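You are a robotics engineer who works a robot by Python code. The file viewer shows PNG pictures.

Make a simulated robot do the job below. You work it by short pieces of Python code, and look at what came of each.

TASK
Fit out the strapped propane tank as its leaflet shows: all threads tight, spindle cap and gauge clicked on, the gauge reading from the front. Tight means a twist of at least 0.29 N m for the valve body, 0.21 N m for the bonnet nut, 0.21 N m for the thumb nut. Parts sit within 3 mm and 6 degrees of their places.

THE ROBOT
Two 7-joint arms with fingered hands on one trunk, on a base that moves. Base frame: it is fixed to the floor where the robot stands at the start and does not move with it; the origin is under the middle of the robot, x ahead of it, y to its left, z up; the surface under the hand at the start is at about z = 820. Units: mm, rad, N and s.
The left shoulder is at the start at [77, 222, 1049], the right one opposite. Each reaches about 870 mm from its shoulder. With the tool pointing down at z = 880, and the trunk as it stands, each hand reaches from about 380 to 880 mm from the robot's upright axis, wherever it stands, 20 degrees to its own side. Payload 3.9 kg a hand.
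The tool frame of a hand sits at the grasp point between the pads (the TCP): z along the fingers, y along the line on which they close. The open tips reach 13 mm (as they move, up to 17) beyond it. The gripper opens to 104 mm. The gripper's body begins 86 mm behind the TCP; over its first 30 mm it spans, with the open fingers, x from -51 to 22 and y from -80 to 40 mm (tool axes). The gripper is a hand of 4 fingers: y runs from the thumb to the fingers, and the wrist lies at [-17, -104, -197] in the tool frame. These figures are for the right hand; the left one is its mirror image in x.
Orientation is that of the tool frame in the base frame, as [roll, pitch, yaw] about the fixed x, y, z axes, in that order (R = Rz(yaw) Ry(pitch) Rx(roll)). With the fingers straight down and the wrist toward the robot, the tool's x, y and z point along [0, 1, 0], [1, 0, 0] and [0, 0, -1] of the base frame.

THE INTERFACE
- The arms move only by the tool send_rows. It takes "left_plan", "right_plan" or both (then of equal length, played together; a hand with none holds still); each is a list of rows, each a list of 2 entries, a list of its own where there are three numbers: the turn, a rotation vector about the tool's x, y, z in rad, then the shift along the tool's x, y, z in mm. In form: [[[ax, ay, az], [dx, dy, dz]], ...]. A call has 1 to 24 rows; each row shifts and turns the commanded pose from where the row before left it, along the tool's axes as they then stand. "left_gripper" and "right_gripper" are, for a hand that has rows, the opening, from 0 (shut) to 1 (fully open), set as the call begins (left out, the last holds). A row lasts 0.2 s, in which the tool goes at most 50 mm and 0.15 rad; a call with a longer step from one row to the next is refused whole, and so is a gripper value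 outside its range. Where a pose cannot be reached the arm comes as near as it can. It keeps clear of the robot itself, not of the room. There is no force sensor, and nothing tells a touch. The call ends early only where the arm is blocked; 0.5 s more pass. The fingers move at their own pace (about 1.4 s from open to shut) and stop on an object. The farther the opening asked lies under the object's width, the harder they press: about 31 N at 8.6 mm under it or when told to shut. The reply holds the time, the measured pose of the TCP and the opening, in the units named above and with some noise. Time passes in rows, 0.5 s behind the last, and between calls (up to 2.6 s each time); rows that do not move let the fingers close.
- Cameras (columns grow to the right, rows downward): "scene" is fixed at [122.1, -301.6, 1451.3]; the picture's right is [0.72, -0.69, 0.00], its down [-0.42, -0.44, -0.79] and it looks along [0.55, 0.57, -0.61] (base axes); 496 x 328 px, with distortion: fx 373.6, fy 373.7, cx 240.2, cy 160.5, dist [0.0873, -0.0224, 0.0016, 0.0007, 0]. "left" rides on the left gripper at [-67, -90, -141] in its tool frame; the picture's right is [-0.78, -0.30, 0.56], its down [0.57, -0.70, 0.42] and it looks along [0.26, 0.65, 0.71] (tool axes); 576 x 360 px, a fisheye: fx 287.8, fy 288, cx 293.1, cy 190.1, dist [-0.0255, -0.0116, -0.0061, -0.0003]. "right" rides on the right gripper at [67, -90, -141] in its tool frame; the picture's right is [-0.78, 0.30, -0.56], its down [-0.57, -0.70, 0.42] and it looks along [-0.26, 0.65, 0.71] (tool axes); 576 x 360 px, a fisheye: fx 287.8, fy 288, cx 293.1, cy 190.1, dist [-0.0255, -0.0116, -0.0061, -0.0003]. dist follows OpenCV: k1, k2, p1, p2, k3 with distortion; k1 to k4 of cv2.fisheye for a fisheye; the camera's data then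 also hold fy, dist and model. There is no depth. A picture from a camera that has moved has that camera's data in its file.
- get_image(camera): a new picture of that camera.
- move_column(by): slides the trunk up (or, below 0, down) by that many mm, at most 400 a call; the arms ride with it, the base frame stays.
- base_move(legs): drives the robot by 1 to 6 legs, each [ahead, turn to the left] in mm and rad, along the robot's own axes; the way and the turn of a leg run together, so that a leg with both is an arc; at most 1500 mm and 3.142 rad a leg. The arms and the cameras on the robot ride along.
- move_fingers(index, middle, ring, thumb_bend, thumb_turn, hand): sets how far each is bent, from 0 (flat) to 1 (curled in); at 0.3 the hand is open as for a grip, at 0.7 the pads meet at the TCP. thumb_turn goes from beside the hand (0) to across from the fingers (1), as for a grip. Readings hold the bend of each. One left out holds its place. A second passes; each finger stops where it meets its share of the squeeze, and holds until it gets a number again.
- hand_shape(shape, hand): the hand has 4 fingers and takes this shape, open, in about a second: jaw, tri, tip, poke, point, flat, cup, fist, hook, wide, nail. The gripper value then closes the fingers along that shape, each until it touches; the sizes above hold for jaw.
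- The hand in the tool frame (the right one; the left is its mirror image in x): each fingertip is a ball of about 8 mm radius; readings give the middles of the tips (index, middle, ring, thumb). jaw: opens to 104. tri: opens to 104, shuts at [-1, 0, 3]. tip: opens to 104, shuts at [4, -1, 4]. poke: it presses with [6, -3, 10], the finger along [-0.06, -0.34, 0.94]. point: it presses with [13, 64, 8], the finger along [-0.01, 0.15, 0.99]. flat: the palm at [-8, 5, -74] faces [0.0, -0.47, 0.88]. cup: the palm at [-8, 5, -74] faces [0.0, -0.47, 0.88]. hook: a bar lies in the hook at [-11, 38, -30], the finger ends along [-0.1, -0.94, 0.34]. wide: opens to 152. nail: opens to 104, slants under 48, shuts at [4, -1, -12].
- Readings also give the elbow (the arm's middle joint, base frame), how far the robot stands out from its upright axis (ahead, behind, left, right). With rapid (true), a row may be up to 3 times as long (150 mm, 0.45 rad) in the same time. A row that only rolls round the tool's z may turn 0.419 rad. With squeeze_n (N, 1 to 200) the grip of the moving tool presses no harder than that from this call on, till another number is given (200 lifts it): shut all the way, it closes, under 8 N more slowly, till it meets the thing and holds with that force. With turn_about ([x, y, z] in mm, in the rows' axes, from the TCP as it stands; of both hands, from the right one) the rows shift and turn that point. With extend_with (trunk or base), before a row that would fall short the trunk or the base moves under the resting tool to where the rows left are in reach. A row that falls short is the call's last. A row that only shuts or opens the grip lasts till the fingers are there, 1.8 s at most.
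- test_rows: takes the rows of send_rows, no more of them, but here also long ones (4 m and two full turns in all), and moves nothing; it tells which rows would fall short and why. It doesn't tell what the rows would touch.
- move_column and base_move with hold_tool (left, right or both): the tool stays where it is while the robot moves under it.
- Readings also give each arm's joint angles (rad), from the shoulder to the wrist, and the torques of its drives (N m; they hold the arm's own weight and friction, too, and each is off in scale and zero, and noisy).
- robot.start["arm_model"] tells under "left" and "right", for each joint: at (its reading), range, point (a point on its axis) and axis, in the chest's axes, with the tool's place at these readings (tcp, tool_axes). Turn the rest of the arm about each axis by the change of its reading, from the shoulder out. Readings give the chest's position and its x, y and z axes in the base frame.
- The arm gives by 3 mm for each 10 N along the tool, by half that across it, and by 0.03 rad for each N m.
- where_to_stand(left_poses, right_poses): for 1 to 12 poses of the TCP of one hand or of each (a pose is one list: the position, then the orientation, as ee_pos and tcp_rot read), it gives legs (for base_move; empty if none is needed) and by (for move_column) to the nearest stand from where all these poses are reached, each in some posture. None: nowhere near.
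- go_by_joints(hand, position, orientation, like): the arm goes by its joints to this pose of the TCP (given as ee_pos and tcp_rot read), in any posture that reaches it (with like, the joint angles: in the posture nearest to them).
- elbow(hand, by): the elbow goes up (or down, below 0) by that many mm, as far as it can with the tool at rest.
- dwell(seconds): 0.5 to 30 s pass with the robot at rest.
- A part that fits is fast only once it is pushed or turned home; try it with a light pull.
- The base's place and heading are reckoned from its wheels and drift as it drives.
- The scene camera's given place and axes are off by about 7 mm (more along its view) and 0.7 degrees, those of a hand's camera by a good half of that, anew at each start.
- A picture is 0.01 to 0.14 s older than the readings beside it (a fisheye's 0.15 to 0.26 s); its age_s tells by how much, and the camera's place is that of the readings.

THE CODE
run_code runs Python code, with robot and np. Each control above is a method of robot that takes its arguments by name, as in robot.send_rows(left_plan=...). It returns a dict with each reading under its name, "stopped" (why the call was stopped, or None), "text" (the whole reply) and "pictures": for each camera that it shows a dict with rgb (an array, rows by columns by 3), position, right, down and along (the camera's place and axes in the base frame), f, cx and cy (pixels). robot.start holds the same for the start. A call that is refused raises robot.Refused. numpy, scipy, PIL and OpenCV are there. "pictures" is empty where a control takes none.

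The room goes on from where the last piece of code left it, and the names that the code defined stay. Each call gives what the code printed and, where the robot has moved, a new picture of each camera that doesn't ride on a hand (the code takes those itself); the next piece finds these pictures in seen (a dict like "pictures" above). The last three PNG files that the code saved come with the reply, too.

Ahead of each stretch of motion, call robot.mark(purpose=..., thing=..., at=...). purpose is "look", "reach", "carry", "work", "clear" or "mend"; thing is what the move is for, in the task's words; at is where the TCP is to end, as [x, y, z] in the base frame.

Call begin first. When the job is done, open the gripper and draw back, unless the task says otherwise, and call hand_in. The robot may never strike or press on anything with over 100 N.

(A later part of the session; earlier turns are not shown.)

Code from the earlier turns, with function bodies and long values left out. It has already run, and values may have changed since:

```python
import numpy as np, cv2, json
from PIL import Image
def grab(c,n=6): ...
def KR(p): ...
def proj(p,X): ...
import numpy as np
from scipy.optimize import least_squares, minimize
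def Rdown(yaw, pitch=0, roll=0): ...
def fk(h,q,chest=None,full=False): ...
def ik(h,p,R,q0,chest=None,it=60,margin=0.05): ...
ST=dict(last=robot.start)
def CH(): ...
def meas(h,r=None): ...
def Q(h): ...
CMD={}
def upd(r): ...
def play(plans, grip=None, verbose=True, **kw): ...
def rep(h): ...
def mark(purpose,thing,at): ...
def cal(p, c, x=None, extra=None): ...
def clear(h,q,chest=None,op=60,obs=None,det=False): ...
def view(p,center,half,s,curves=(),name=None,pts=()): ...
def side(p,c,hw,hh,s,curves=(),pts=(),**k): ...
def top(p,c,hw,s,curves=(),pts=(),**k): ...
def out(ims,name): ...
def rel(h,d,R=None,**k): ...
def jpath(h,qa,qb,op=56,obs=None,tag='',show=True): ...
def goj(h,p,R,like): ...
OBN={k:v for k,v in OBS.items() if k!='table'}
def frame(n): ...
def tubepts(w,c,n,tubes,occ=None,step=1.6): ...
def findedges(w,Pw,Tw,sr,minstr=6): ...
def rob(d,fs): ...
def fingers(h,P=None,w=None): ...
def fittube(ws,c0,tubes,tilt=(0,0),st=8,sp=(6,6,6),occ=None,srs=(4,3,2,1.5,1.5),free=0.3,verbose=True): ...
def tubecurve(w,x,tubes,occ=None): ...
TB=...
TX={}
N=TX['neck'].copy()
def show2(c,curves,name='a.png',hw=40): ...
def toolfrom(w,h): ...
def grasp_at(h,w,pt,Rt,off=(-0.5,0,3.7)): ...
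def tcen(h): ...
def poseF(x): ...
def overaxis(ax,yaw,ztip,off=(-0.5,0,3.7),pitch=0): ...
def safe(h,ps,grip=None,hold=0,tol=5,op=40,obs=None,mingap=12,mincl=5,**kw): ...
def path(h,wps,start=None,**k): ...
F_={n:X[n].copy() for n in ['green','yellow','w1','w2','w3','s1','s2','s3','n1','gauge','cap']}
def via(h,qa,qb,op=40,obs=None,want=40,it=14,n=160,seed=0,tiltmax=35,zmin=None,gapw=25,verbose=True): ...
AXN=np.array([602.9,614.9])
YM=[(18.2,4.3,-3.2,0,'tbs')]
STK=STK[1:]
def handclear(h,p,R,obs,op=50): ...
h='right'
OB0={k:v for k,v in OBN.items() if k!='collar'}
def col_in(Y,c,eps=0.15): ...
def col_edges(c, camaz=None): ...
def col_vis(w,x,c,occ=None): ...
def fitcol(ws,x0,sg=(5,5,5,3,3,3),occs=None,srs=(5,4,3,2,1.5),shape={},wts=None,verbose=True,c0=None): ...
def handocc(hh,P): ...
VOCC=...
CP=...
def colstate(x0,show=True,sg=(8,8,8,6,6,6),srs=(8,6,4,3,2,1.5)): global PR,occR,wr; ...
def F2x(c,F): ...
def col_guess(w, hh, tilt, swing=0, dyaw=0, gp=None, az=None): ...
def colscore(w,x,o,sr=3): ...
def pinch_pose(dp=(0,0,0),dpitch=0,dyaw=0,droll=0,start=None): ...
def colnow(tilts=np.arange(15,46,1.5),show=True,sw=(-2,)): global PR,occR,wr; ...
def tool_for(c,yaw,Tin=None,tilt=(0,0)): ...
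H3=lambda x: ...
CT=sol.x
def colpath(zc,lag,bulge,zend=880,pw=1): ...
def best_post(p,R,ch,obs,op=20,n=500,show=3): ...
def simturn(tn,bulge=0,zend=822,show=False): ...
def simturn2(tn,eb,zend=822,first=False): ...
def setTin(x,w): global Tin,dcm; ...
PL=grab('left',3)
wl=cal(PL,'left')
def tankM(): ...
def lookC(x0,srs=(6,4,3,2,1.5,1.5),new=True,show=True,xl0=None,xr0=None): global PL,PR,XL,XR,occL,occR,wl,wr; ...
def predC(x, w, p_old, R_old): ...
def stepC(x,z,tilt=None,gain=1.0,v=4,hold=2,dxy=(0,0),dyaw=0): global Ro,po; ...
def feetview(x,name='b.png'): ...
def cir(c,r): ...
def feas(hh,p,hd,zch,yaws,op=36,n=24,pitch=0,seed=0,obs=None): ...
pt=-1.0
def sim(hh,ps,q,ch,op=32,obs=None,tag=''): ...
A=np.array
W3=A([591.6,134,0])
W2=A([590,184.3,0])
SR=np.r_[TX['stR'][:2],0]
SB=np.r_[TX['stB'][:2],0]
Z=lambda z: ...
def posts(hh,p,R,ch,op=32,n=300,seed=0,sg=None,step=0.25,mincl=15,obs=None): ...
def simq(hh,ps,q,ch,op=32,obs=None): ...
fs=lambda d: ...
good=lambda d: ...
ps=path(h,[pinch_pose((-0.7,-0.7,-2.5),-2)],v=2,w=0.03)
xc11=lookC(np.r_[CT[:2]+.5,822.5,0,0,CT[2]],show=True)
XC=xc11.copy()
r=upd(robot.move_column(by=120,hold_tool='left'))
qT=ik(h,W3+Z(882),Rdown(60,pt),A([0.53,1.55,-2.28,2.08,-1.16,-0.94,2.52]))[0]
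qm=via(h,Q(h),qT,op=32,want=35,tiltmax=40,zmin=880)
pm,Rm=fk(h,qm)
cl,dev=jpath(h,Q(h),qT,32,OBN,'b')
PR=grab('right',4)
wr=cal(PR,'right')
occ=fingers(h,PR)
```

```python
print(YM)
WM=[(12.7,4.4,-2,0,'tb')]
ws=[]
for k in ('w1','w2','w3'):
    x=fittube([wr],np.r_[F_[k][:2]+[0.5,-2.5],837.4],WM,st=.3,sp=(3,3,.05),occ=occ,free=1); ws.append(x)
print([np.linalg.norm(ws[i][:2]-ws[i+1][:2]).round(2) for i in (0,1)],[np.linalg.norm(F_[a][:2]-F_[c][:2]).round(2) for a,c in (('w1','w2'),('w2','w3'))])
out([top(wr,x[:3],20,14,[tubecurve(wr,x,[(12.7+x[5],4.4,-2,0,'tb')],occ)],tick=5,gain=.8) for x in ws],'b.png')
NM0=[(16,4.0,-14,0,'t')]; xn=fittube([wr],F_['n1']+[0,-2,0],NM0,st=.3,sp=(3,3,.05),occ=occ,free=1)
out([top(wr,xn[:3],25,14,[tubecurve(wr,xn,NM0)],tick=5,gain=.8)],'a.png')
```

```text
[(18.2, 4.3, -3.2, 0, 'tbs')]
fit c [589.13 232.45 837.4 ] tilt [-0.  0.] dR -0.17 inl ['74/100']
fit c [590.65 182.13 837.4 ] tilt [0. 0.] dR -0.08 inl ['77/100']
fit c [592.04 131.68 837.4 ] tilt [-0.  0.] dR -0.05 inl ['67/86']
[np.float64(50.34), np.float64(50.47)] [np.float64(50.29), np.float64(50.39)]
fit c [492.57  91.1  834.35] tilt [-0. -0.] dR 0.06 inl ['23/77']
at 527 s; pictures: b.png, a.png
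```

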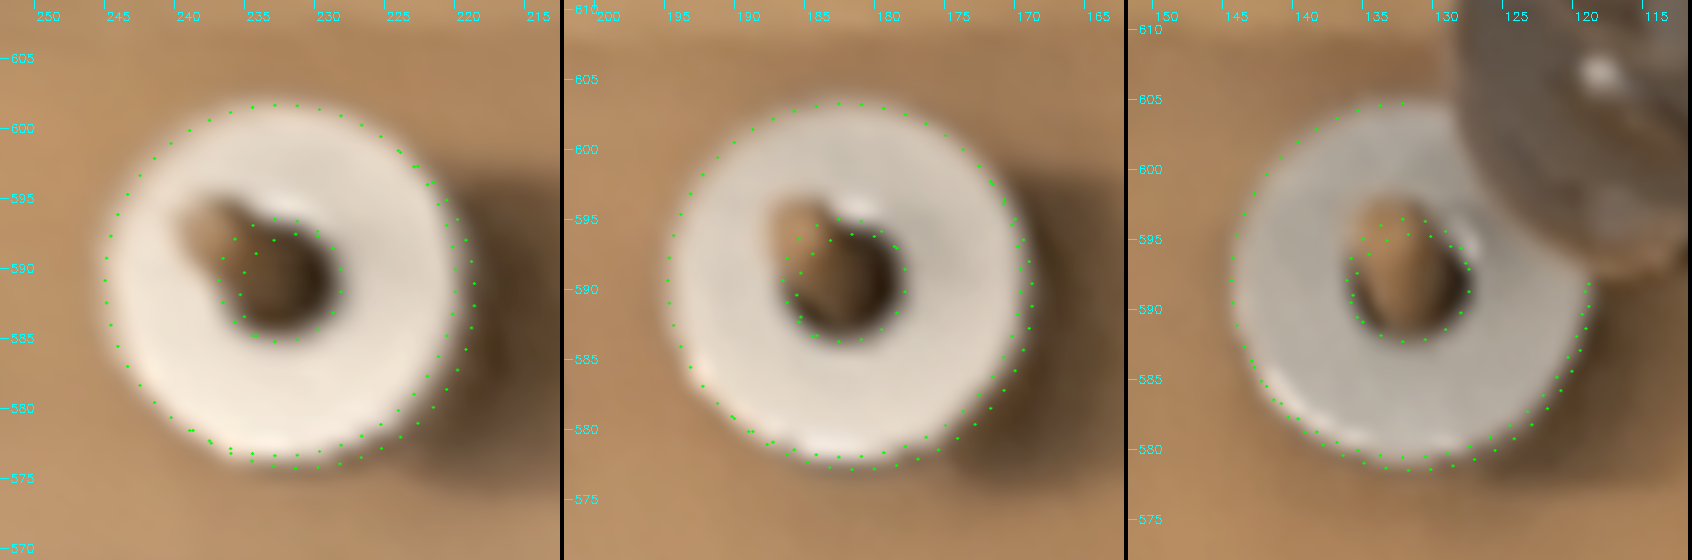

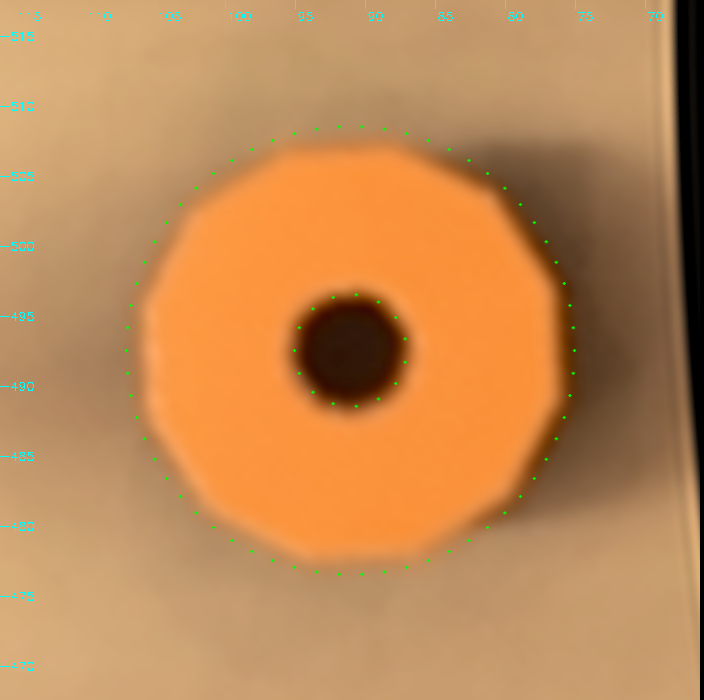

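```python
WM=[(12.6,4.35,-1.8,0,'tb')]
def seeW(x0,hh='right',sp=(3,3,.1),st=.3,M=None,show=True,free=.05):
    global PW,ww,occ
    M=M or WM; PW=grab(hh,4); ww=cal(PW,hh); occ=fingers(hh,PW)
    x=fittube([ww],x0[:3],M,st=st,sp=sp,occ=occ,free=free); t,R_=toolfrom(ww,hh); o=R_.T@(x[:3]-t); print('in tool',o.round(2),'tcp',t.round(1))
    if show: out([top(ww,x[:3],32,10,[tubecurve(ww,x,M,occ)],tick=5,gain=.8)],'b.png')
    return x,o
Rt=Rdown(60,pt); pg=grasp_at(h,wr,np.r_[ws[2][:2],837.0],Rt,off=(-0.3,0.3,3.7)); print(pg)
safe(h,path(h,[(pg+[0,0,18],Rt),(pg,Rt,6)],v=15),hold=1,op=32)
x,o=seeW(ws[2],sp=(3,3,3))
```

```text
[591.57846545 131.76252078 840.09403779]
right t 528.1 pos [592.5 131.1 841.1] err [ 0.9 -0.7  1. ] rot err [-0.1 -0.1  0.1] w 32.6 q [ 0.4   1.57 -2.13  2.07 -1.18 -0.9   2.51]
fit c [591.12 132.42 838.67] tilt [-0. -0.] dR 0.01 inl ['58/76']
in tool [0.35 0.74 3.14] tcp [591.1 131.7 841.8]
at 528 s; pictures: scene, b.png
```

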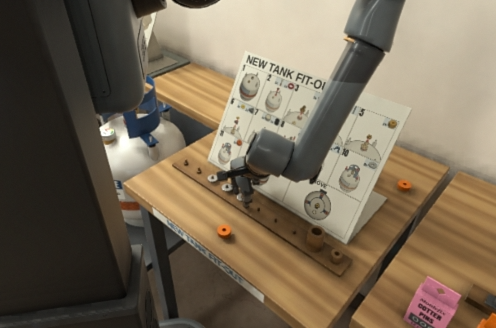

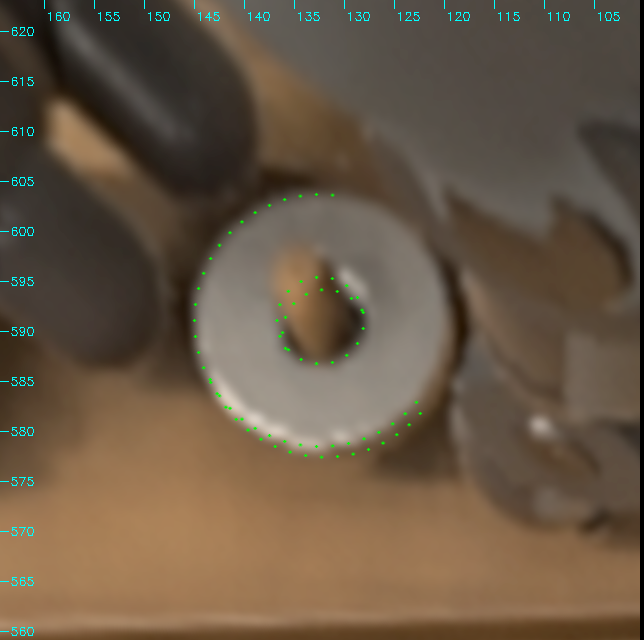

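```python
mark('carry','washer',SR+Z(838))
def grip_lift2(hh,M,zoff,sq=6,grip=0.05,lift=17,op=26,v=5):
    rel(hh,[0,0,0],grip=grip,squeeze_n=sq,verbose=False); print(tcen(hh))
    p0=CMD[hh][0].copy(); safe(hh,path(hh,[(p0+[0,0,lift],None,v)]),hold=1,op=op); print(tcen(hh))
    t,R_=meas(hh); return seeW(t+R_@[0,0.3,zoff],hh,sp=(3,3,2),st=6,M=M)
x,off=grip_lift2(h,WM,3.5)
```

```text
(array([1.5, 1. ]), 18.7, array([4.2, 3. , 2.5]))
right t 530.6 pos [591.6 131.5 856.8] err [ 0.  -0.3 -0.3] rot err [-0.   0.1  0.1] w 18.6 q [ 0.4   1.63 -2.13  2.13 -1.19 -0.88  2.49]
(array([1.9, 0.9]), 18.7, array([4.2, 3.8, 2.5]))
fit c [593.51 134.66 854.26] tilt [0.3 0.8] dR 0.00 inl ['43/58']
in tool [0.06 2.29 3.89] tcp [592.5 132.7 858.2]
at 531 s; pictures: scene, b.png
```

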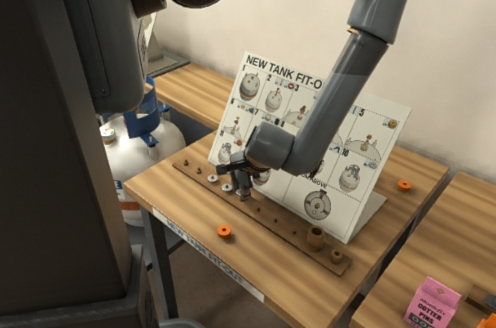

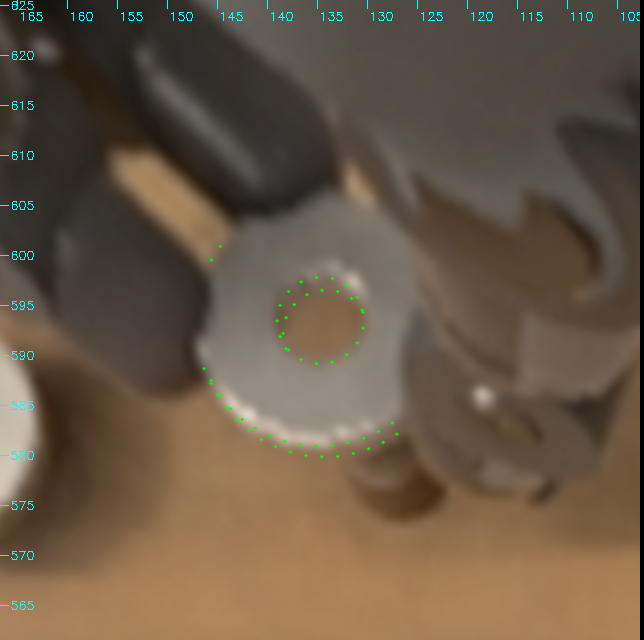

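```python
print([(y,handclear(h,*overaxis(SR,y,834,off,pt),OBN,op=30)) for y in range(-50,30,10)])
DR=A([-3.,4.,-1.5])  # where the right hand really is, relative to its readings, near the tank
yE=-10; p0=CMD[h][0]
ps=path(h,[(np.r_[p0[0]-2,p0[1]+15,876],None),(A([580,260,885.]),Rdown(38,pt)),(A([580,410,885.]),Rdown(2,pt)),overaxis(SR-DR,yE,882,off,pt),overaxis(SR-DR,yE,864,off,pt)+(10,)],v=40,rad=1.2)
print(fs(simq(h,ps,Q(h),CH(),op=22)))
safe(h,ps,hold=1,op=22)
PL,PR=grab('left',4),grab('right',4)
Image.fromarray(np.vstack([cv2.resize(PL['rgb'],None,fx=2,fy=2,interpolation=cv2.INTER_CUBIC),cv2.resize(PR['rgb'],None,fx=2,fy=2,interpolation=cv2.INTER_CUBIC)])).save('c.png')
```

```text
[(-50, (5, 'collar', 15)), (-40, (11, 'collar', 15)), (-30, (15, 'collar', 17)), (-20, (19, 'collar', 17)), (-10, (22, 'collar', 3)), (0, (16, 'collar', 3)), (10, (11, 'collar', 3)), (20, (6, 'collar', 2))]
n 14 e 0.001 lim 0.10 cl 26 dq 0.20 q4 1.78 q6 0.88 [ 0.61  0.51 -1.42  1.78  0.31 -1.88  2.51]
right t 533.9 pos [585.6 484.6 867.6] err [ 0.5  0.3 -0.3] rot err [ 0.1 -0.1 -0.2] w 17.9 q [ 0.62  0.52 -1.43  1.79  0.32 -1.88  2.52]
at 534 s; pictures: scene, c.png
```

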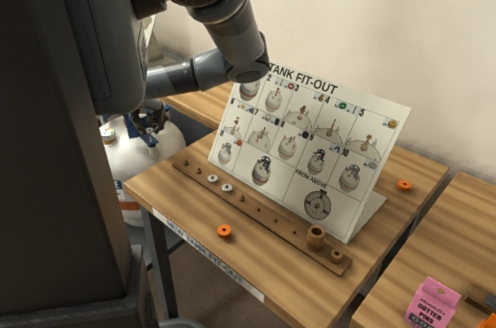

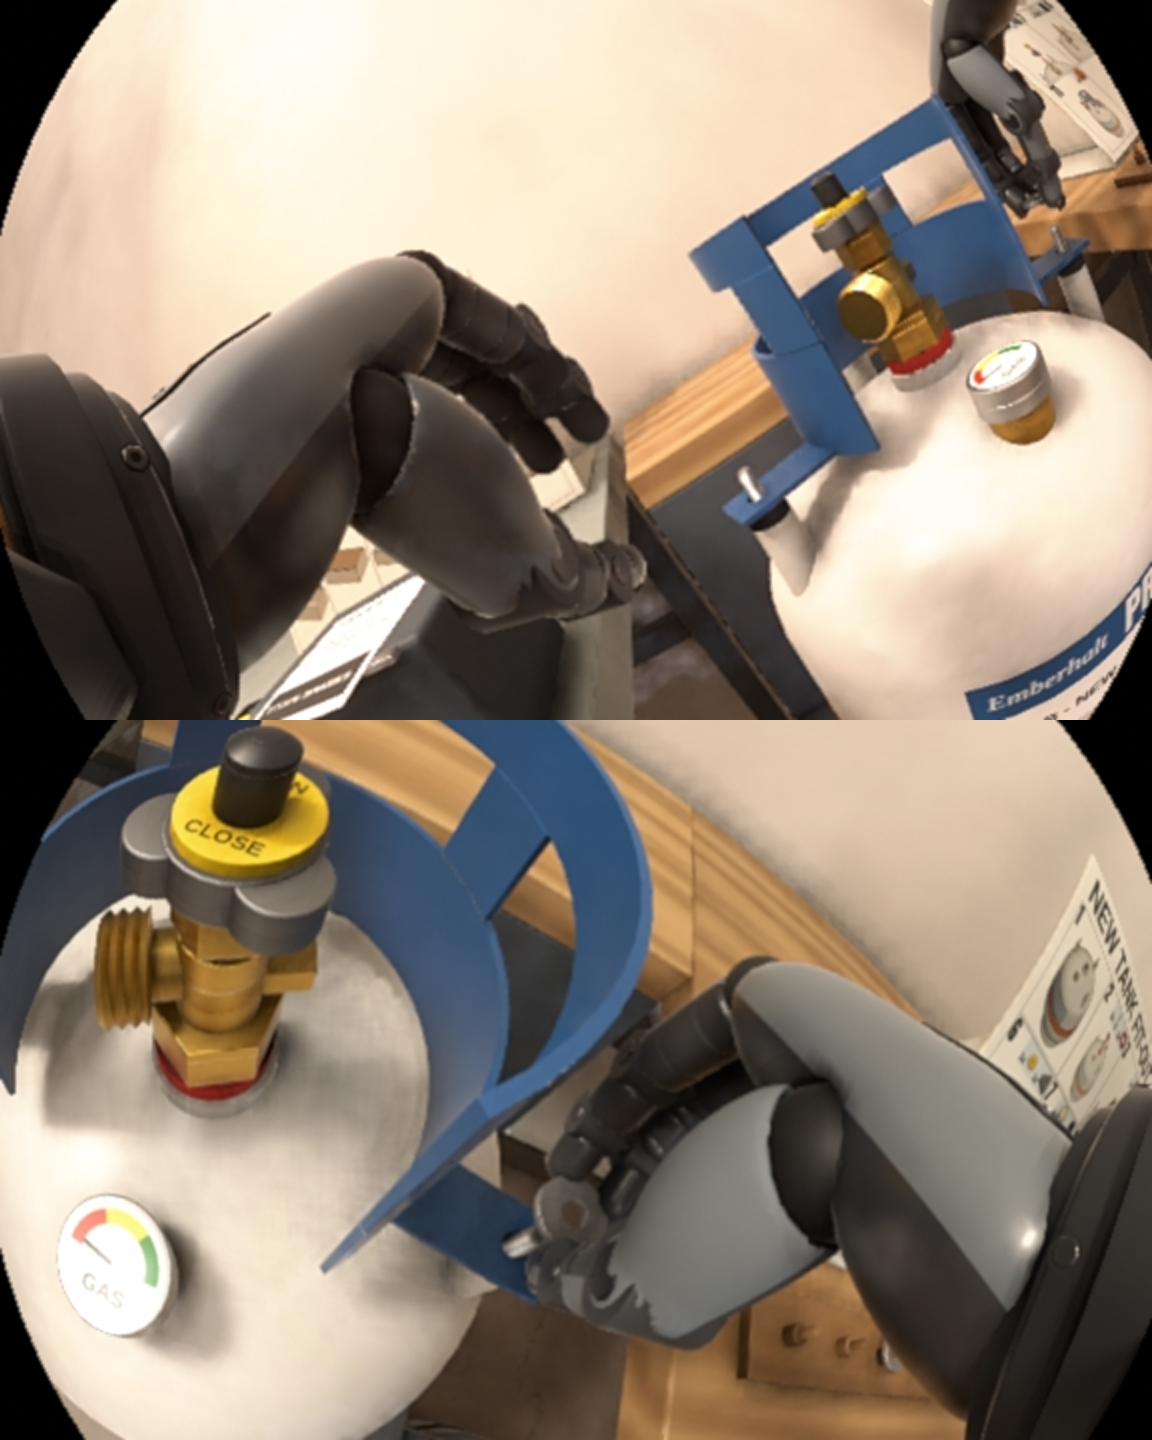

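```python
for k in ('stL','stR','stB'): TB[k]=[(3.75,0,-15.5,-1.2,'s'),(12.1,0,-47,-30,'s')]
XK={'left':np.zeros(6),'right':np.zeros(6)}
def lockAll(w0,x0,oh,srs=(7,5,4,3,2,1.5),sr_=.25,st=3.,skip=(),extra=[],wc=0.6,verbose=True):
    oa=(np.vstack([oh[0],VOCC[0]]),np.r_[oh[1],VOCC[1]]); z=np.array([0,0,1.]); Fz=frame(z); F=poseF(XC); x=np.array(x0,float); pr=np.r_[0,0,0,x[3:]]
    for sr in srs:
        w=cal(w0,'left',x); vis,caz=col_vis(w,XC,CP,oa); P,T,K=col_edges(CP,caz); P1,T1=XC[:3]+P[vis]@F.T,T[vis]@F.T
        PT=[(c,tubepts(w,c,z,tb,oh)) for c,tb in [(TX[n],TB[n]) for n in TB if n!='neck' and n not in skip]+[(N,STK[:-1] if False else STK),(np.r_[AXN,925.4],YM)]+extra]
        Pw=np.vstack([c+a[0]@Fz.T for c,a in PT]); Tw=np.vstack([a[1]@Fz.T for c,a in PT])
        Pc=(Pw-XC[:3])@F; d=(w['position']-XC[:3])@F-Pc; d/=np.linalg.norm(d,axis=1)[:,None]; v=~col_in(Pc[:,None]+d[:,None]*np.arange(0,260,1.)[:,None],CP,-0.7).any(1)
        Pa,Ta=np.vstack([P1,Pw[v]]),np.vstack([T1,Tw[v]]); u,nn,wt=findedges(w,Pa,Ta,sr); wt=wt*np.r_[np.full(len(P1),wc),np.ones(v.sum())]
        rs=lambda x:((proj(cal(w0,'left',x),Pa)-u)*nn).sum(1)
        x=least_squares(lambda x:np.r_[(x-pr)/np.array([sr_]*3+[st]*3),rob(rs(x),sr/3)*wt],x,max_nfev=15).x
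    w=cal(w0,'left',x)
    if verbose: print('lock',x.round(2),'inl %d/%d'%(((np.abs(rs(x))<.6)&(wt>0)).sum(),len(wt)),'world shift',(w['position']-w0['position']).round(1))
    return w,x,Pa
def look3(hands=('left','right'),drift=None,new=True,show=False,**k):
    global PL,PR,wl,wr,occ,PA
    if new:
        robot.get_image(camera='left'); PL,PR=grab('left',4),grab('right',4)
    oL,oR=handocc('left',PL),handocc('right',PR); oh=(np.vstack([oL[0],oR[0]]),np.r_[oL[1],oR[1]]); PA={}
    wl,wr=cal(PL,'left'),cal(PR,'right')
    for hh in hands:
        w0=wl if hh=='left' else wr
        if drift is not None and hh in drift: XK[hh]=np.r_[0,0,0,KR(w0)[1]@drift[hh]]
        w,XK[hh],PA[hh]=lockAll(w0,XK[hh],oh,**k)
        if hh=='left': wl=w
        else: wr=w
    if show: out([view(w,c,150,3,[PA[hh]]) for hh,w,c in (('left',wl,(426,160)),('right',wr,(170,170))) if hh in hands],'c.png')
def occw(hh,w):
    t,R=toolfrom(w,hh); t0,R0=meas(hh); o=fingers(hh); return t+((o[0]-t0)@R0)@R.T,o[1]
look3(drift={'left':A([-1.6,0,-3.4]),'right':DR},show=True)
occ=occw(h,wr); t,R_=toolfrom(wr,h)
x=fittube([wr],t+R_@off,WM,st=4,sp=(2,2,1),occ=occ,free=.05); print(R_.T@(x[:3]-t), 'to stud',(x[:3]-TX['stR']).round(2))
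STM=[(3.75,0,-15,-0.6,'s'),(3.2,0,-.1,0,'t')]
show2(np.r_[TX['stR'][:2],850],[(x,WM),(TX['stR'],STM)],hw=32)
```

```text
lock [-0.27 -0.35 -0.24  0.65  2.68 -1.1 ] inl 864/1197 world shift [-1.4  0.8 -2.5]
lock [-0.07  0.12 -0.28 -3.77  0.16 -0.5 ] inl 436/834 world shift [-1.   3.2 -1.8]
fit c [587.53 488.38 861.62] tilt [ 2.  -1.4] dR -0.00 inl ['31/50']
[0.42929445 2.61180855 3.92595146] to stud [ 3.23  0.38 19.92]
at 534 s; pictures: c.png, a.png
```

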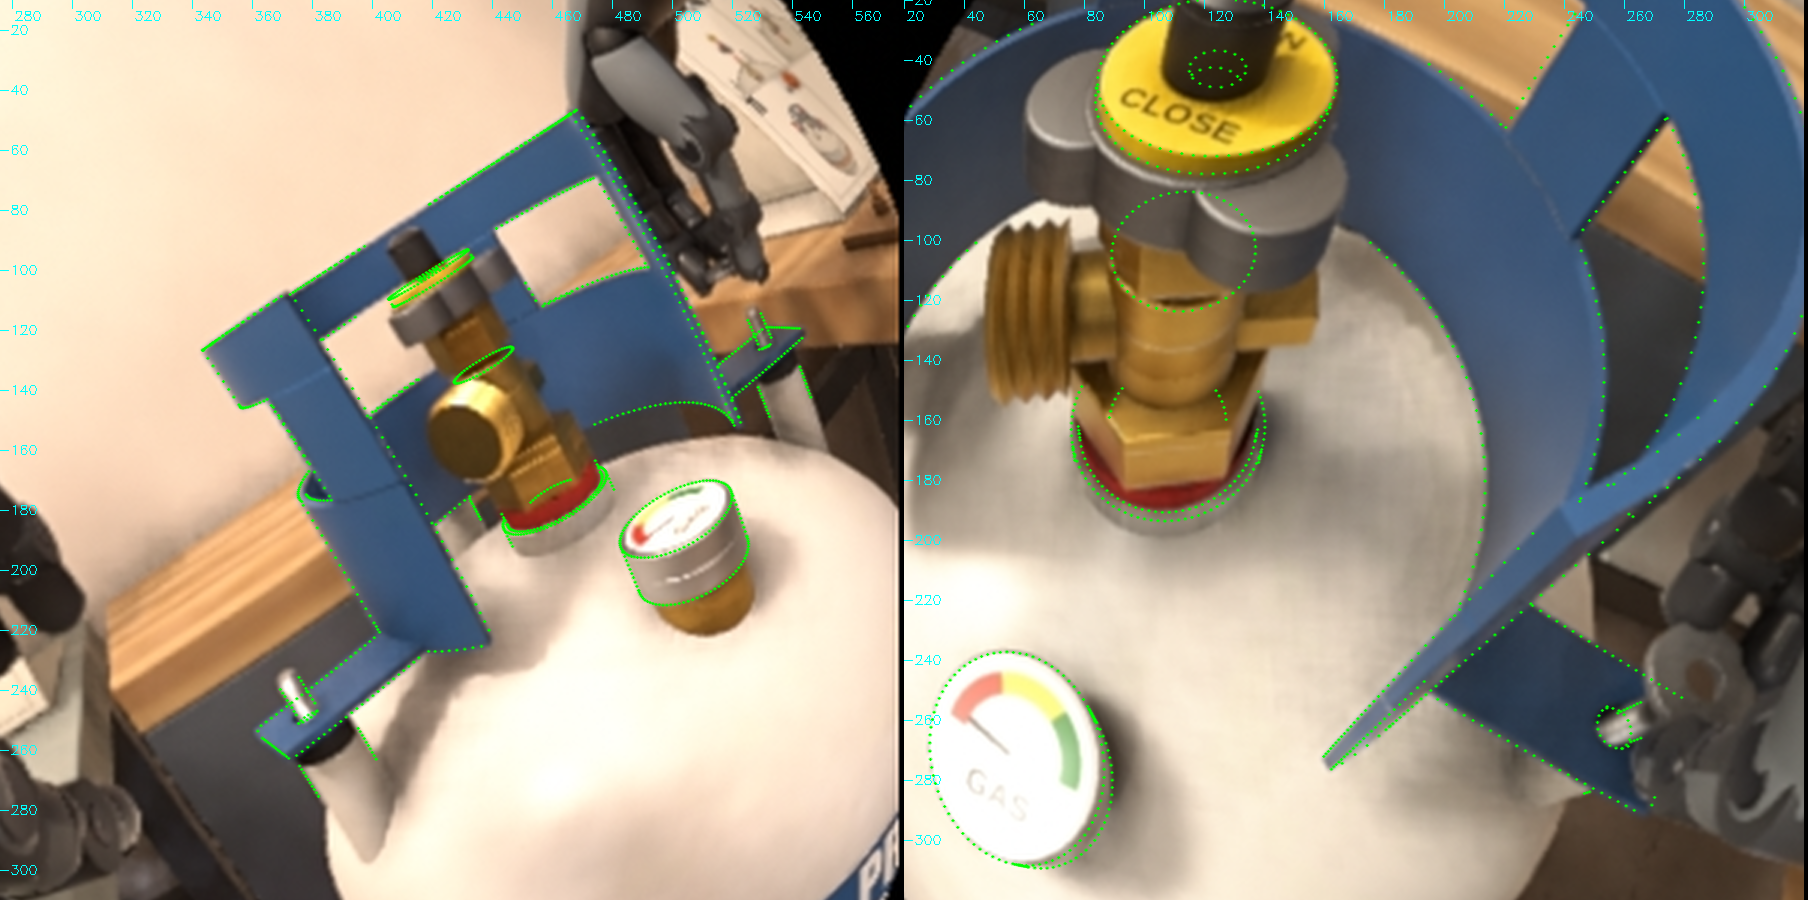

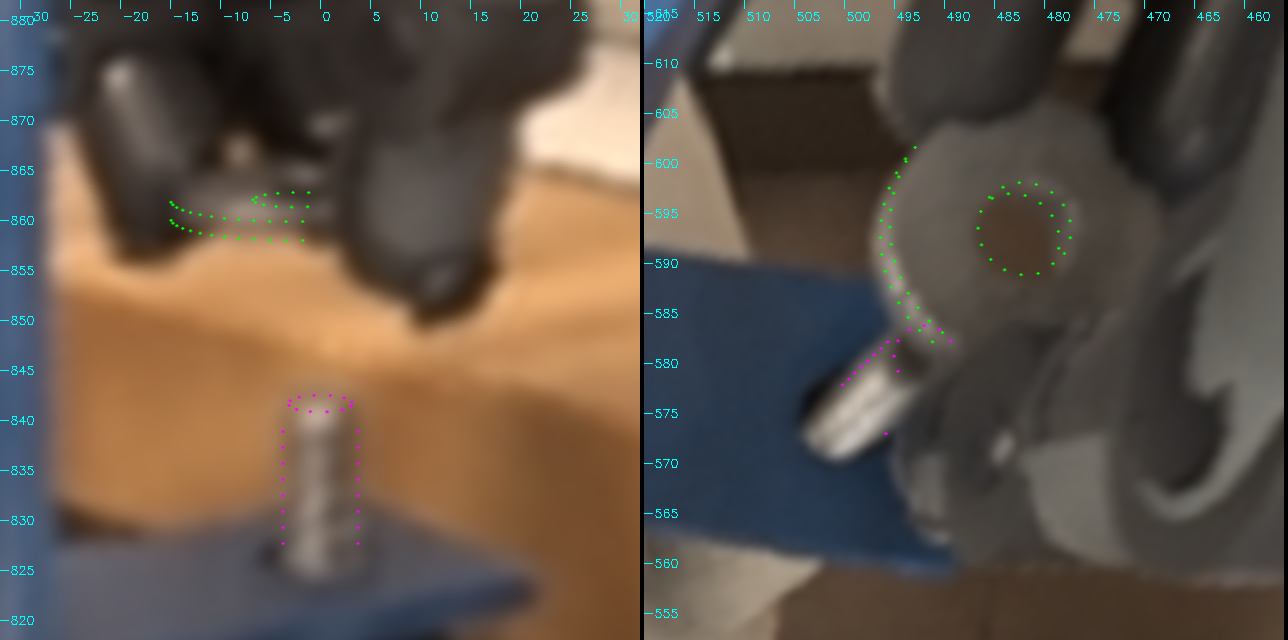

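```python
def seeS(stud,hh,M,off,z=None,hands=('left','right'),both=True,hw=26,sp=(2,2,1),st=4):
    global occ
    look3(hands=hands,srs=(4,3,2,1.5)); w=wr if hh=='right' else wl; o_=wl if hh=='right' else wr
    occ=occw(hh,w); t,R_=toolfrom(w,hh)
    x=fittube([w],t+R_@off,M,st=st,sp=sp,occ=occ,free=.05); print('in tool',(R_.T@(x[:3]-t)).round(2),'to stud',(x[:3]-TX[stud]).round(2))
    c=np.r_[TX[stud][:2],(x[2]+842)/2-2]; cv=lambda w_:[tubecurve(w_,x,M,occ),tubecurve(w_,TX[stud],STM)]
    out(([side(o_,c,hw,hw,320/hw,cv(o_),tick=5)] if len(hands)>1 else [])+[top(w,c,hw,320/hw,cv(w),tick=5),top(w,c,hw,320/hw,[],tick=5)],'a.png'); return x
def nudge(hh,d,v=4,op=22,hold=1,mid=None,ease=True):
    p0=CMD[hh][0].copy(); d=np.array(d,float); wp=[(p0+d,None,v)]
    if mid is not None: wp=[(p0+np.r_[d[:2],mid],None,v)]+wp
    return safe(hh,path(hh,wp,ease=ease),hold=hold,op=op)
off=R_.T@(x[:3]-t)
d=np.r_[TX['stR'][:2],848.5]-x[:3]; nudge(h,d,v=4,mid=d[2]*.6)
x=seeS('stR',h,WM,off)
```

```text
right t 535.2 pos [582.4 485.3 854. ] err [ 0.5  1.3 -0.8] rot err [ 0.1 -0.1 -0.2] w 17.4 q [ 0.61  0.5  -1.44  1.75  0.31 -1.86  2.53]
lock [-0.26 -0.33 -0.22  0.4   2.73 -1.15] inl 874/1196 world shift [-1.5  1.  -2.4]
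lock [-0.05 -0.04 -0.41 -2.81 -0.34 -1.79] inl 385/793 world shift [-1.2  3.1 -0.1]
fit c [583.15 487.6  849.7 ] tilt [1.5 0. ] dR -0.00 inl ['30/57']
in tool [0.3  1.87 4.  ] to stud [-1.15 -0.4   8.  ]
at 535 s; pictures: scene, a.png
```

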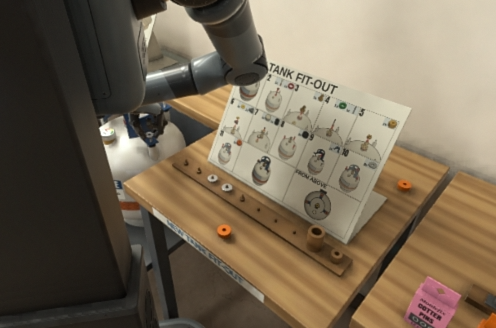

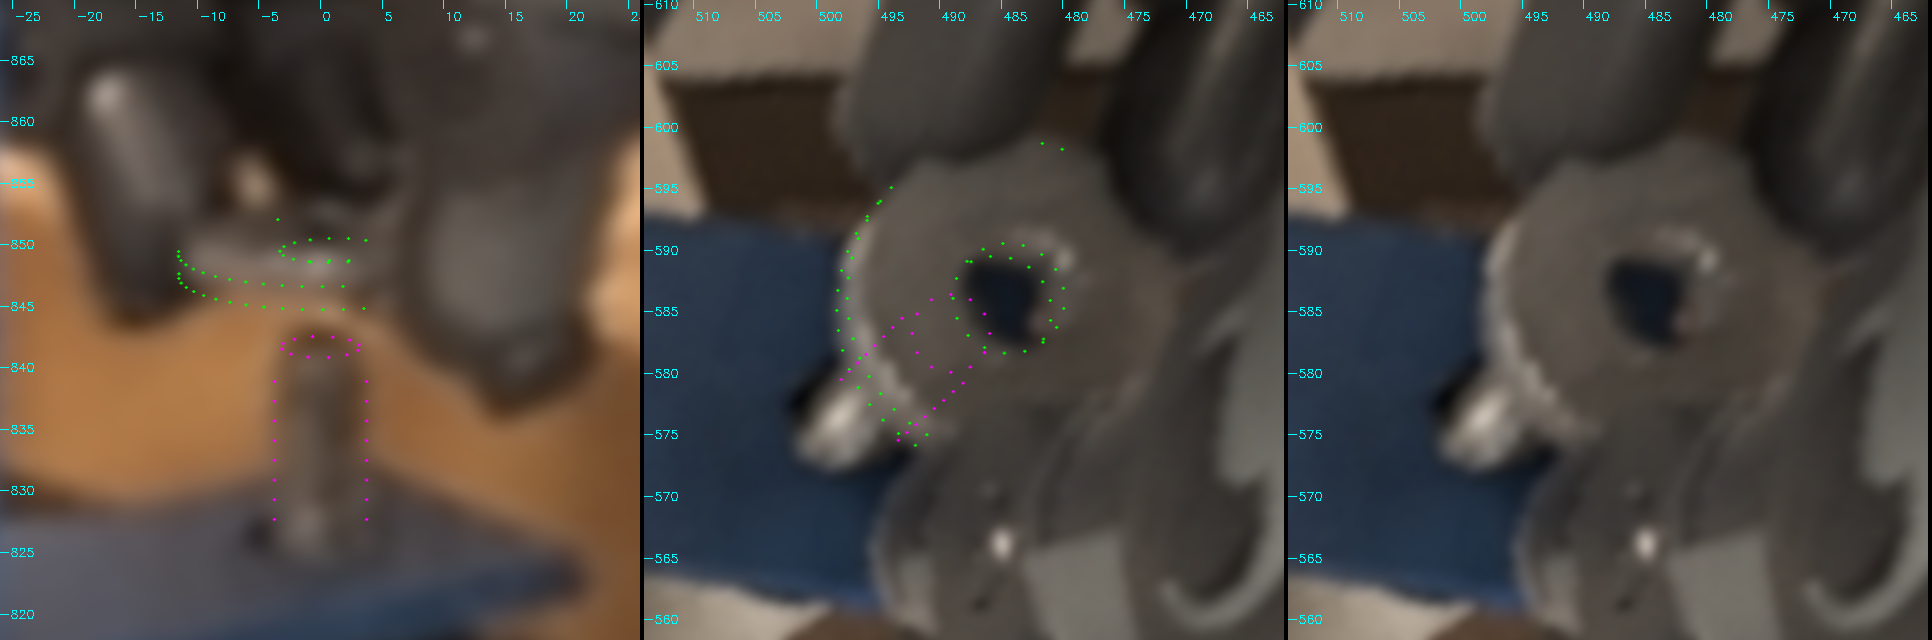

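```python
off=A([0.25,2.2,3.95])
nudge(h,[0.7,0.5,-4.0],v=2.5)
x=seeS('stR',h,WM,off,sp=(1,1,.5))
```

```text
right t 536.0 pos [582.5 484.3 850.4] err [-0.1 -0.2 -0.4] rot err [ 0.1 -0.1 -0.2] w 17.7 q [ 0.61  0.49 -1.45  1.74  0.3  -1.84  2.53]
lock [-0.26 -0.31 -0.21  0.34  2.77 -1.04] inl 896/1195 world shift [-1.4  1.1 -2.4]
lock [-0.02  0.01 -0.5  -3.88 -0.22 -1.18] inl 393/787 world shift [-1.1  3.7 -1.2]
fit c [583.65 487.95 845.44] tilt [ 0.5 -0.7] dR -0.01 inl ['32/53']
in tool [0.34 2.18 3.99] to stud [-0.65 -0.05  3.74]
at 536 s; pictures: scene, a.png
```

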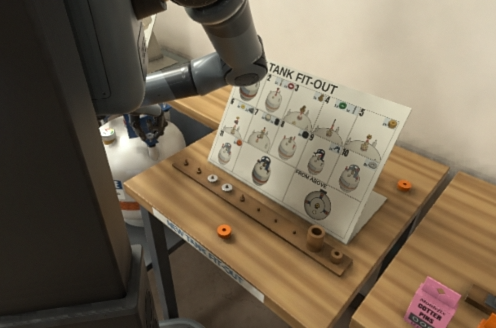

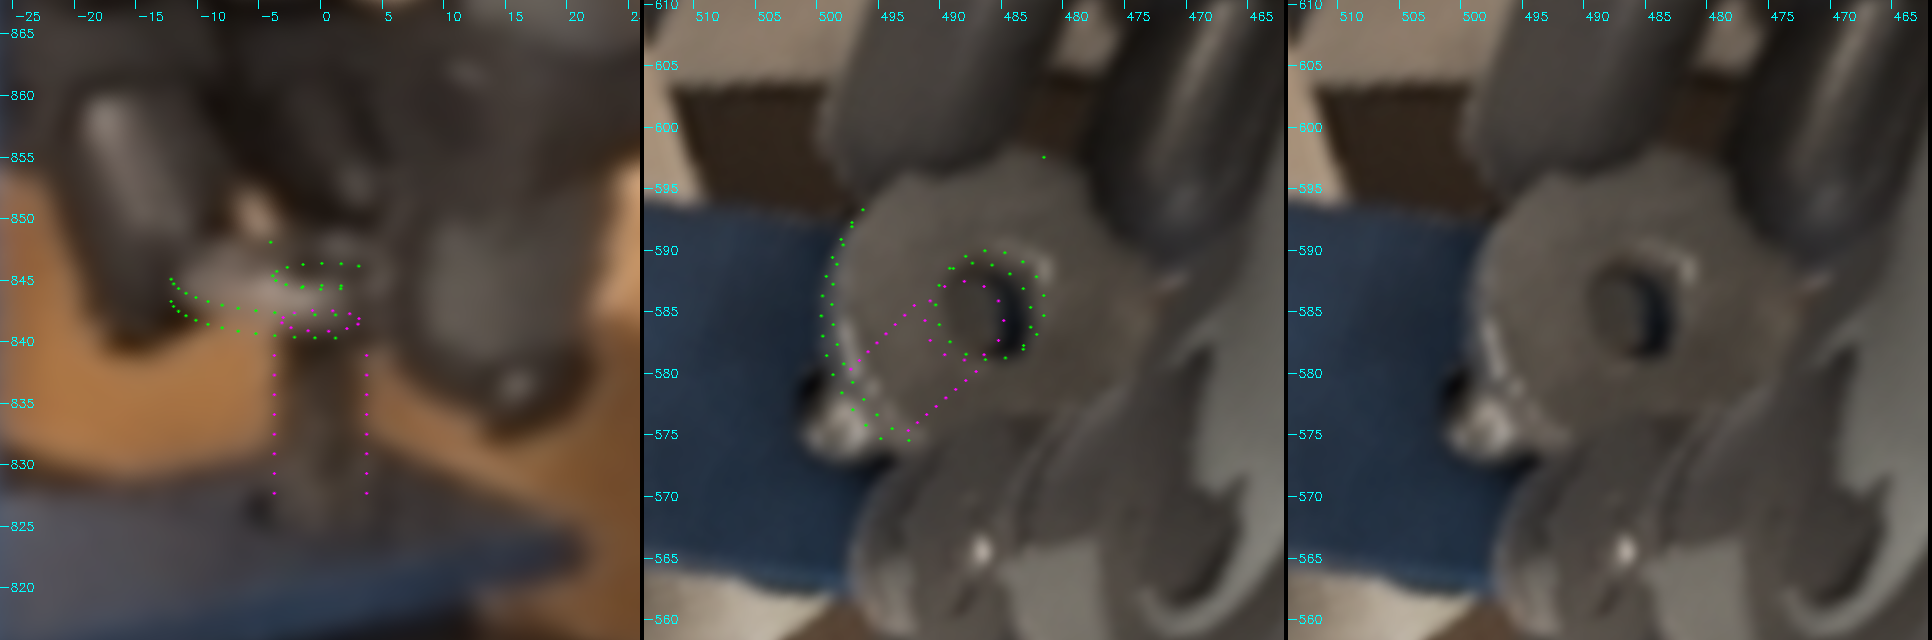

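```python
nudge(h,[0.8,0.0,-6.5],v=2.5,mid=-1.2,ease=False); print(tcen(h))
x=seeS('stR',h,WM,off,sp=(1,1,1))
```

```text
right t 537.0 pos [583.  485.4 844. ] err [-0.4  0.9 -0.3] rot err [ 0.1 -0.1 -0.2] w 17.7 q [ 0.6   0.48 -1.45  1.72  0.3  -1.83  2.53]
(array([0.9, 0.6]), 17.8, array([5. , 3.1, 3.1]))
lock [-0.25 -0.32 -0.23  0.45  2.81 -1.05] inl 871/1182 world shift [-1.4  1.  -2.5]
lock [-0.15 -0.12 -0.41 -4.01 -0.85 -0.7 ] inl 366/769 world shift [-0.4  3.9 -1.4]
fit c [584.39 487.84 838.76] tilt [-0.5  1.1] dR 0.00 inl ['29/53']
in tool [0.48 2.09 3.96] to stud [ 0.09 -0.16 -2.94]
at 537 s; pictures: scene, a.png
```

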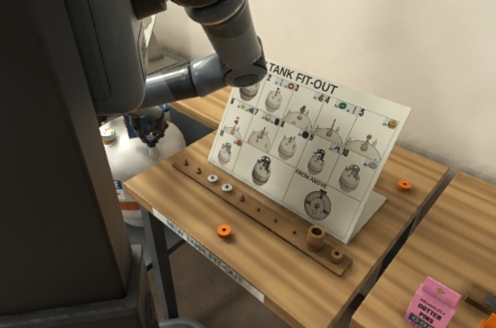

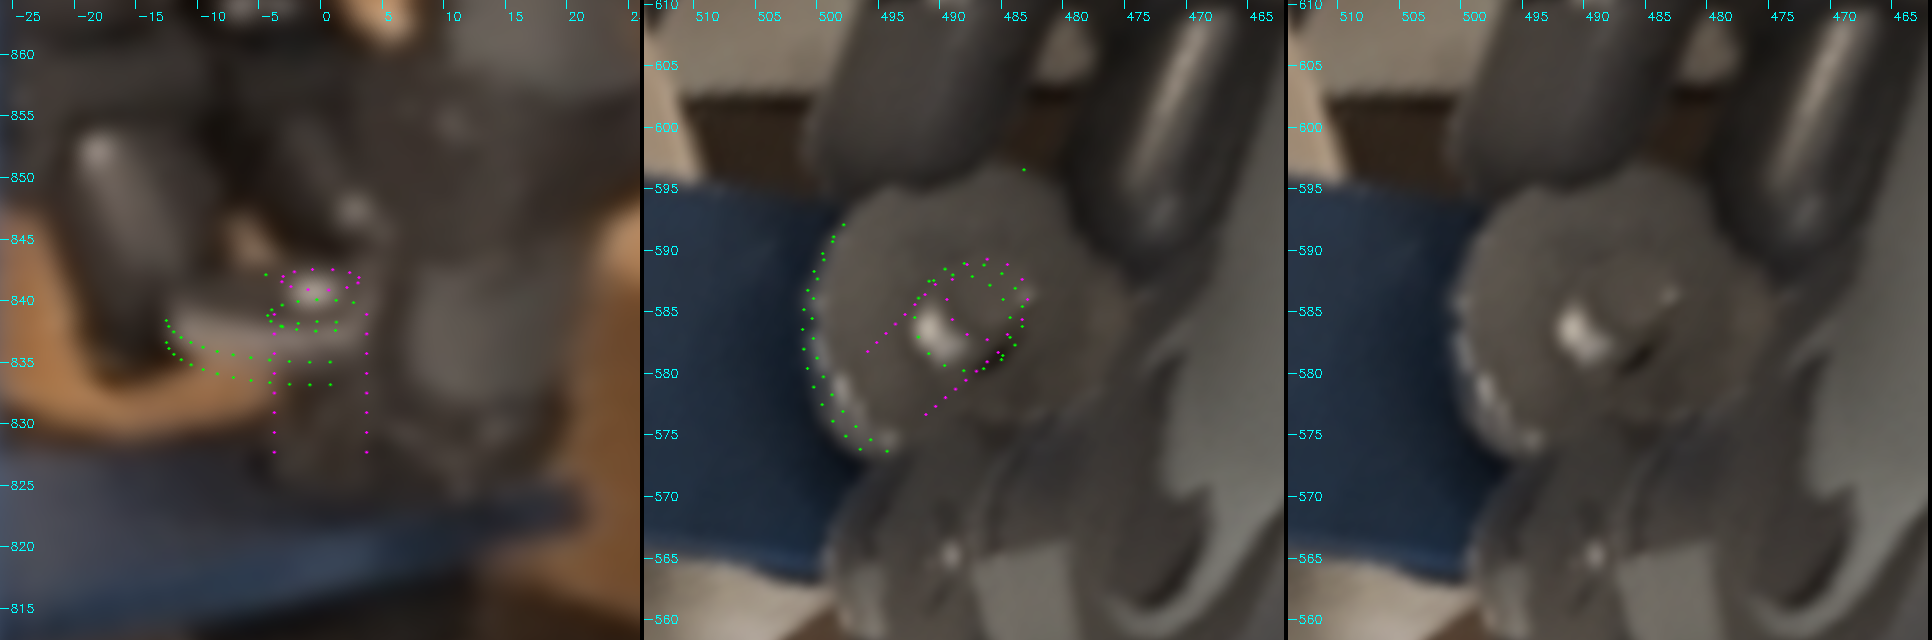

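```python
nudge(h,[0,0,-6.5],v=4,hold=0)
mark('clear','washer',CMD[h][0]+[0,0,35])
rel(h,[0,0,0],grip=0.30,verbose=False); print(tcen(h))
look3(srs=(4,3,2,1.5)); occ=occw(h,wr)
x=fittube([wl,wr],np.r_[TX['stR'][:2],828],WM,st=3,sp=(1,1,2),occ=occ,free=.05)
show2(np.r_[TX['stR'][:2],830],[(x,WM),(TX['stR'],STM)],hw=28)
```

```text
right t 537.8 pos [583.9 485.2 838.7] err [0.5 0.7 0.9] rot err [ 0.2 -0.4 -0.2] w 17.5 q [ 0.6   0.48 -1.46  1.7   0.29 -1.82  2.53]
(array([-4.8,  1.8]), 26.2, array([3.7, 4.9, 2.9]))
lock [-0.24 -0.36 -0.24  0.54  2.71 -1.82] inl 871/1175 world shift [-2.1  0.8 -2.4]
lock [-0.04 -0.1  -0.54 -1.    0.08 -0.09] inl 265/758 world shift [-0.3  0.8 -0.5]
fit c [584.97 488.22 828.46] tilt [-0.7  0.6] dR 0.00 inl ['41/72', '37/78']
at 539 s; pictures: scene, a.png
```

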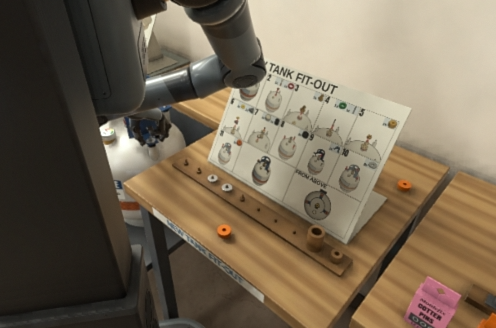

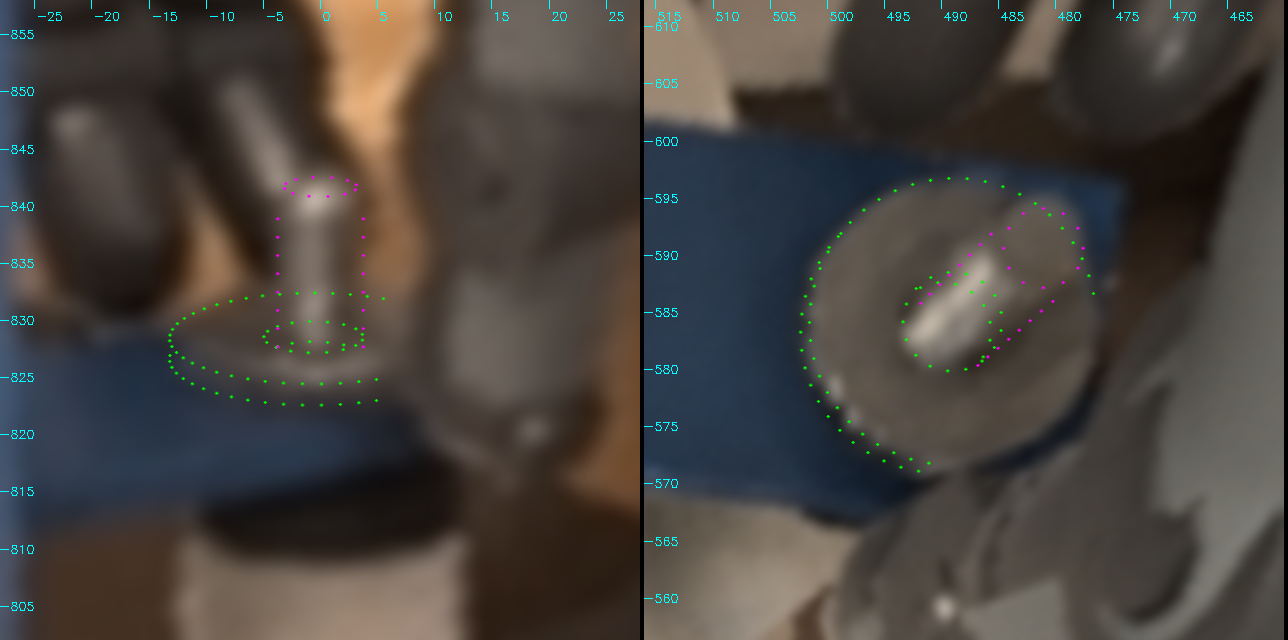

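```python
W2=np.r_[ws[1][:2],0]; p0=CMD[h][0]
print([(y,handclear(h,*overaxis(SB,y,832,off,pt),OBN,op=30)) for y in range(50,130,10)])
for yp in (60,80):
    p1=path(h,[(p0+[0,0,24],None,12),(p0+[-3,-25,45],None),(A([580,400,888.]),Rdown(5,pt)),(A([582,260,885.]),Rdown(yp*.7,pt)),(W2+Z(872),Rdown(yp,pt))],v=40,rad=1.2)
    d1=simq(h,p1,Q(h),CH()); print(yp,fs(d1))
    for yE in (60,92):
        p2=path(h,[(W2+Z(841),None),(W2+Z(872),None),(A([582,270,885.]),Rdown(yp,pt)),(A([600,390,890.]),Rdown(yp,pt)),(A([700,480,900.]),Rdown((yp+yE)/2,pt)),(A([745,570,892.]),Rdown(yE,pt)),(SB+Z(884),Rdown(yE,pt)),(SB+Z(836),Rdown(yE,pt))],start=p1[-1],v=40,rad=1.2)
        print('    ',yE,fs(simq(h,p2,d1['q'],CH(),op=22)))
```

```text
[(50, (3, 'collar', 20)), (60, (9, 'collar', 15)), (70, (13, 'collar', 21)), (80, (9, 'collar', 21)), (90, (15, 'collar', 21)), (100, (15, 'collar', 3)), (110, (10, 'collar', 3)), (120, (5, 'collar', 2))]
60 n 14 e 0.000 lim 0.10 cl 25 dq 0.18 q4 1.71 q6 0.88 [ 0.48  1.62 -2.11  2.23 -1.02 -0.88  2.33]
     60 n 17 e 0.000 lim 0.19 cl 9 dq 0.15 q4 1.32 q6 0.57 [ 1.05  0.68 -1.82  1.32  0.37 -0.57  1.64]
     92 n 17 e 0.000 lim 0.19 cl 15 dq 0.16 q4 1.18 q6 0.03 [ 1.18  0.67 -2.06  1.18  0.39 -0.03  1.36]
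80 n 16 e 0.000 lim 0.10 cl 25 dq 0.20 q4 1.71 q6 0.59 [ 0.55  1.69 -2.09  2.17 -1.29 -0.59  2.34]
     60 n 17 e 0.000 lim 0.25 cl 9 dq 0.19 q4 1.32 q6 0.54 [ 1.11  0.67 -1.91  1.32  0.36 -0.54  1.73]
     92 n 17 e 0.000 lim 0.25 cl 14 dq 0.19 q4 1.15 q6 0.00 [ 1.18  0.66 -2.08  1.15  0.24 -0.    1.51]
at 539 s; pictures: none, as the robot has not moved
```

```python
yp=70
p1=path(h,[(p0+[0,0,24],None,12),(p0+[-3,-25,45],None),(A([580,400,888.]),Rdown(5,pt)),(A([582,260,885.]),Rdown(yp*.7,pt)),(W2+Z(870),Rdown(yp,pt))],v=40,rad=1.2)
mark('reach','washer',W2+Z(841))
safe(h,p1,hold=1,op=32)
x,o=seeW(np.r_[W2[:2],837.4],sp=(3,3,.1))
x1=fittube([ww],ws[0][:3],WM,st=.3,sp=(3,3,.1),occ=occ,free=.05)
```

```text
right t 542.9 pos [590.4 182.9 871.4] err [-0.2  0.8  1.4] rot err [-0.  -0.1  0.1] w 31.1 q [ 0.48  1.65 -2.08  2.2  -1.14 -0.74  2.31]
fit c [591.04 183.22 837.4 ] tilt [-0.  0.] dR 0.01 inl ['61/83']
in tool [-1.1   2.45 33.98] tcp [589.3 181.8 871.4]
fit c [589.71 233.89 837.4 ] tilt [ 0. -0.] dR -0.00 inl ['65/90']
at 543 s; pictures: scene, b.png
```

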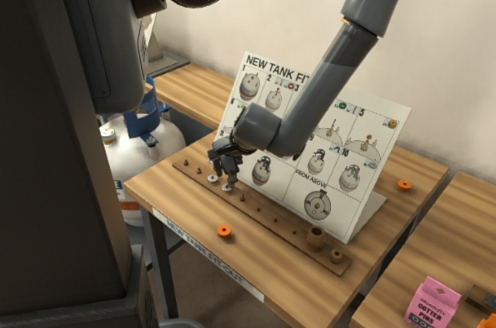

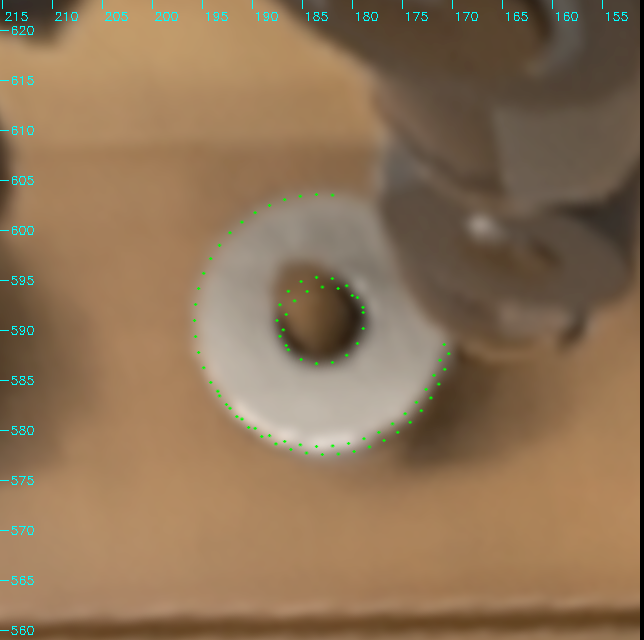

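```python
Rt=Rdown(yp,pt); pg=grasp_at(h,ww,np.r_[x[:2],837.4],Rt,off=(0.2,1.0,3.7)); print(pg)
safe(h,path(h,[(pg+[0,0,16],Rt),(pg,Rt,6)],v=12),hold=1,op=32)
x,o=seeW(x,sp=(3,3,3))
```

```text
[592.27279523 182.56362943 839.70648743]
right t 544.3 pos [591.3 181.7 839.6] err [-1.  -0.9 -0.1] rot err [ 0.1 -0.2 -0.2] w 31.2 q [ 0.5   1.54 -2.1   2.09 -1.13 -0.77  2.35]
fit c [590.34 182.75 837.64] tilt [-0. -0.] dR 0.01 inl ['59/78']
in tool [ 1.48 -0.76  2.49] tcp [592.  183.  840.1]
at 544 s; pictures: scene, b.png
```

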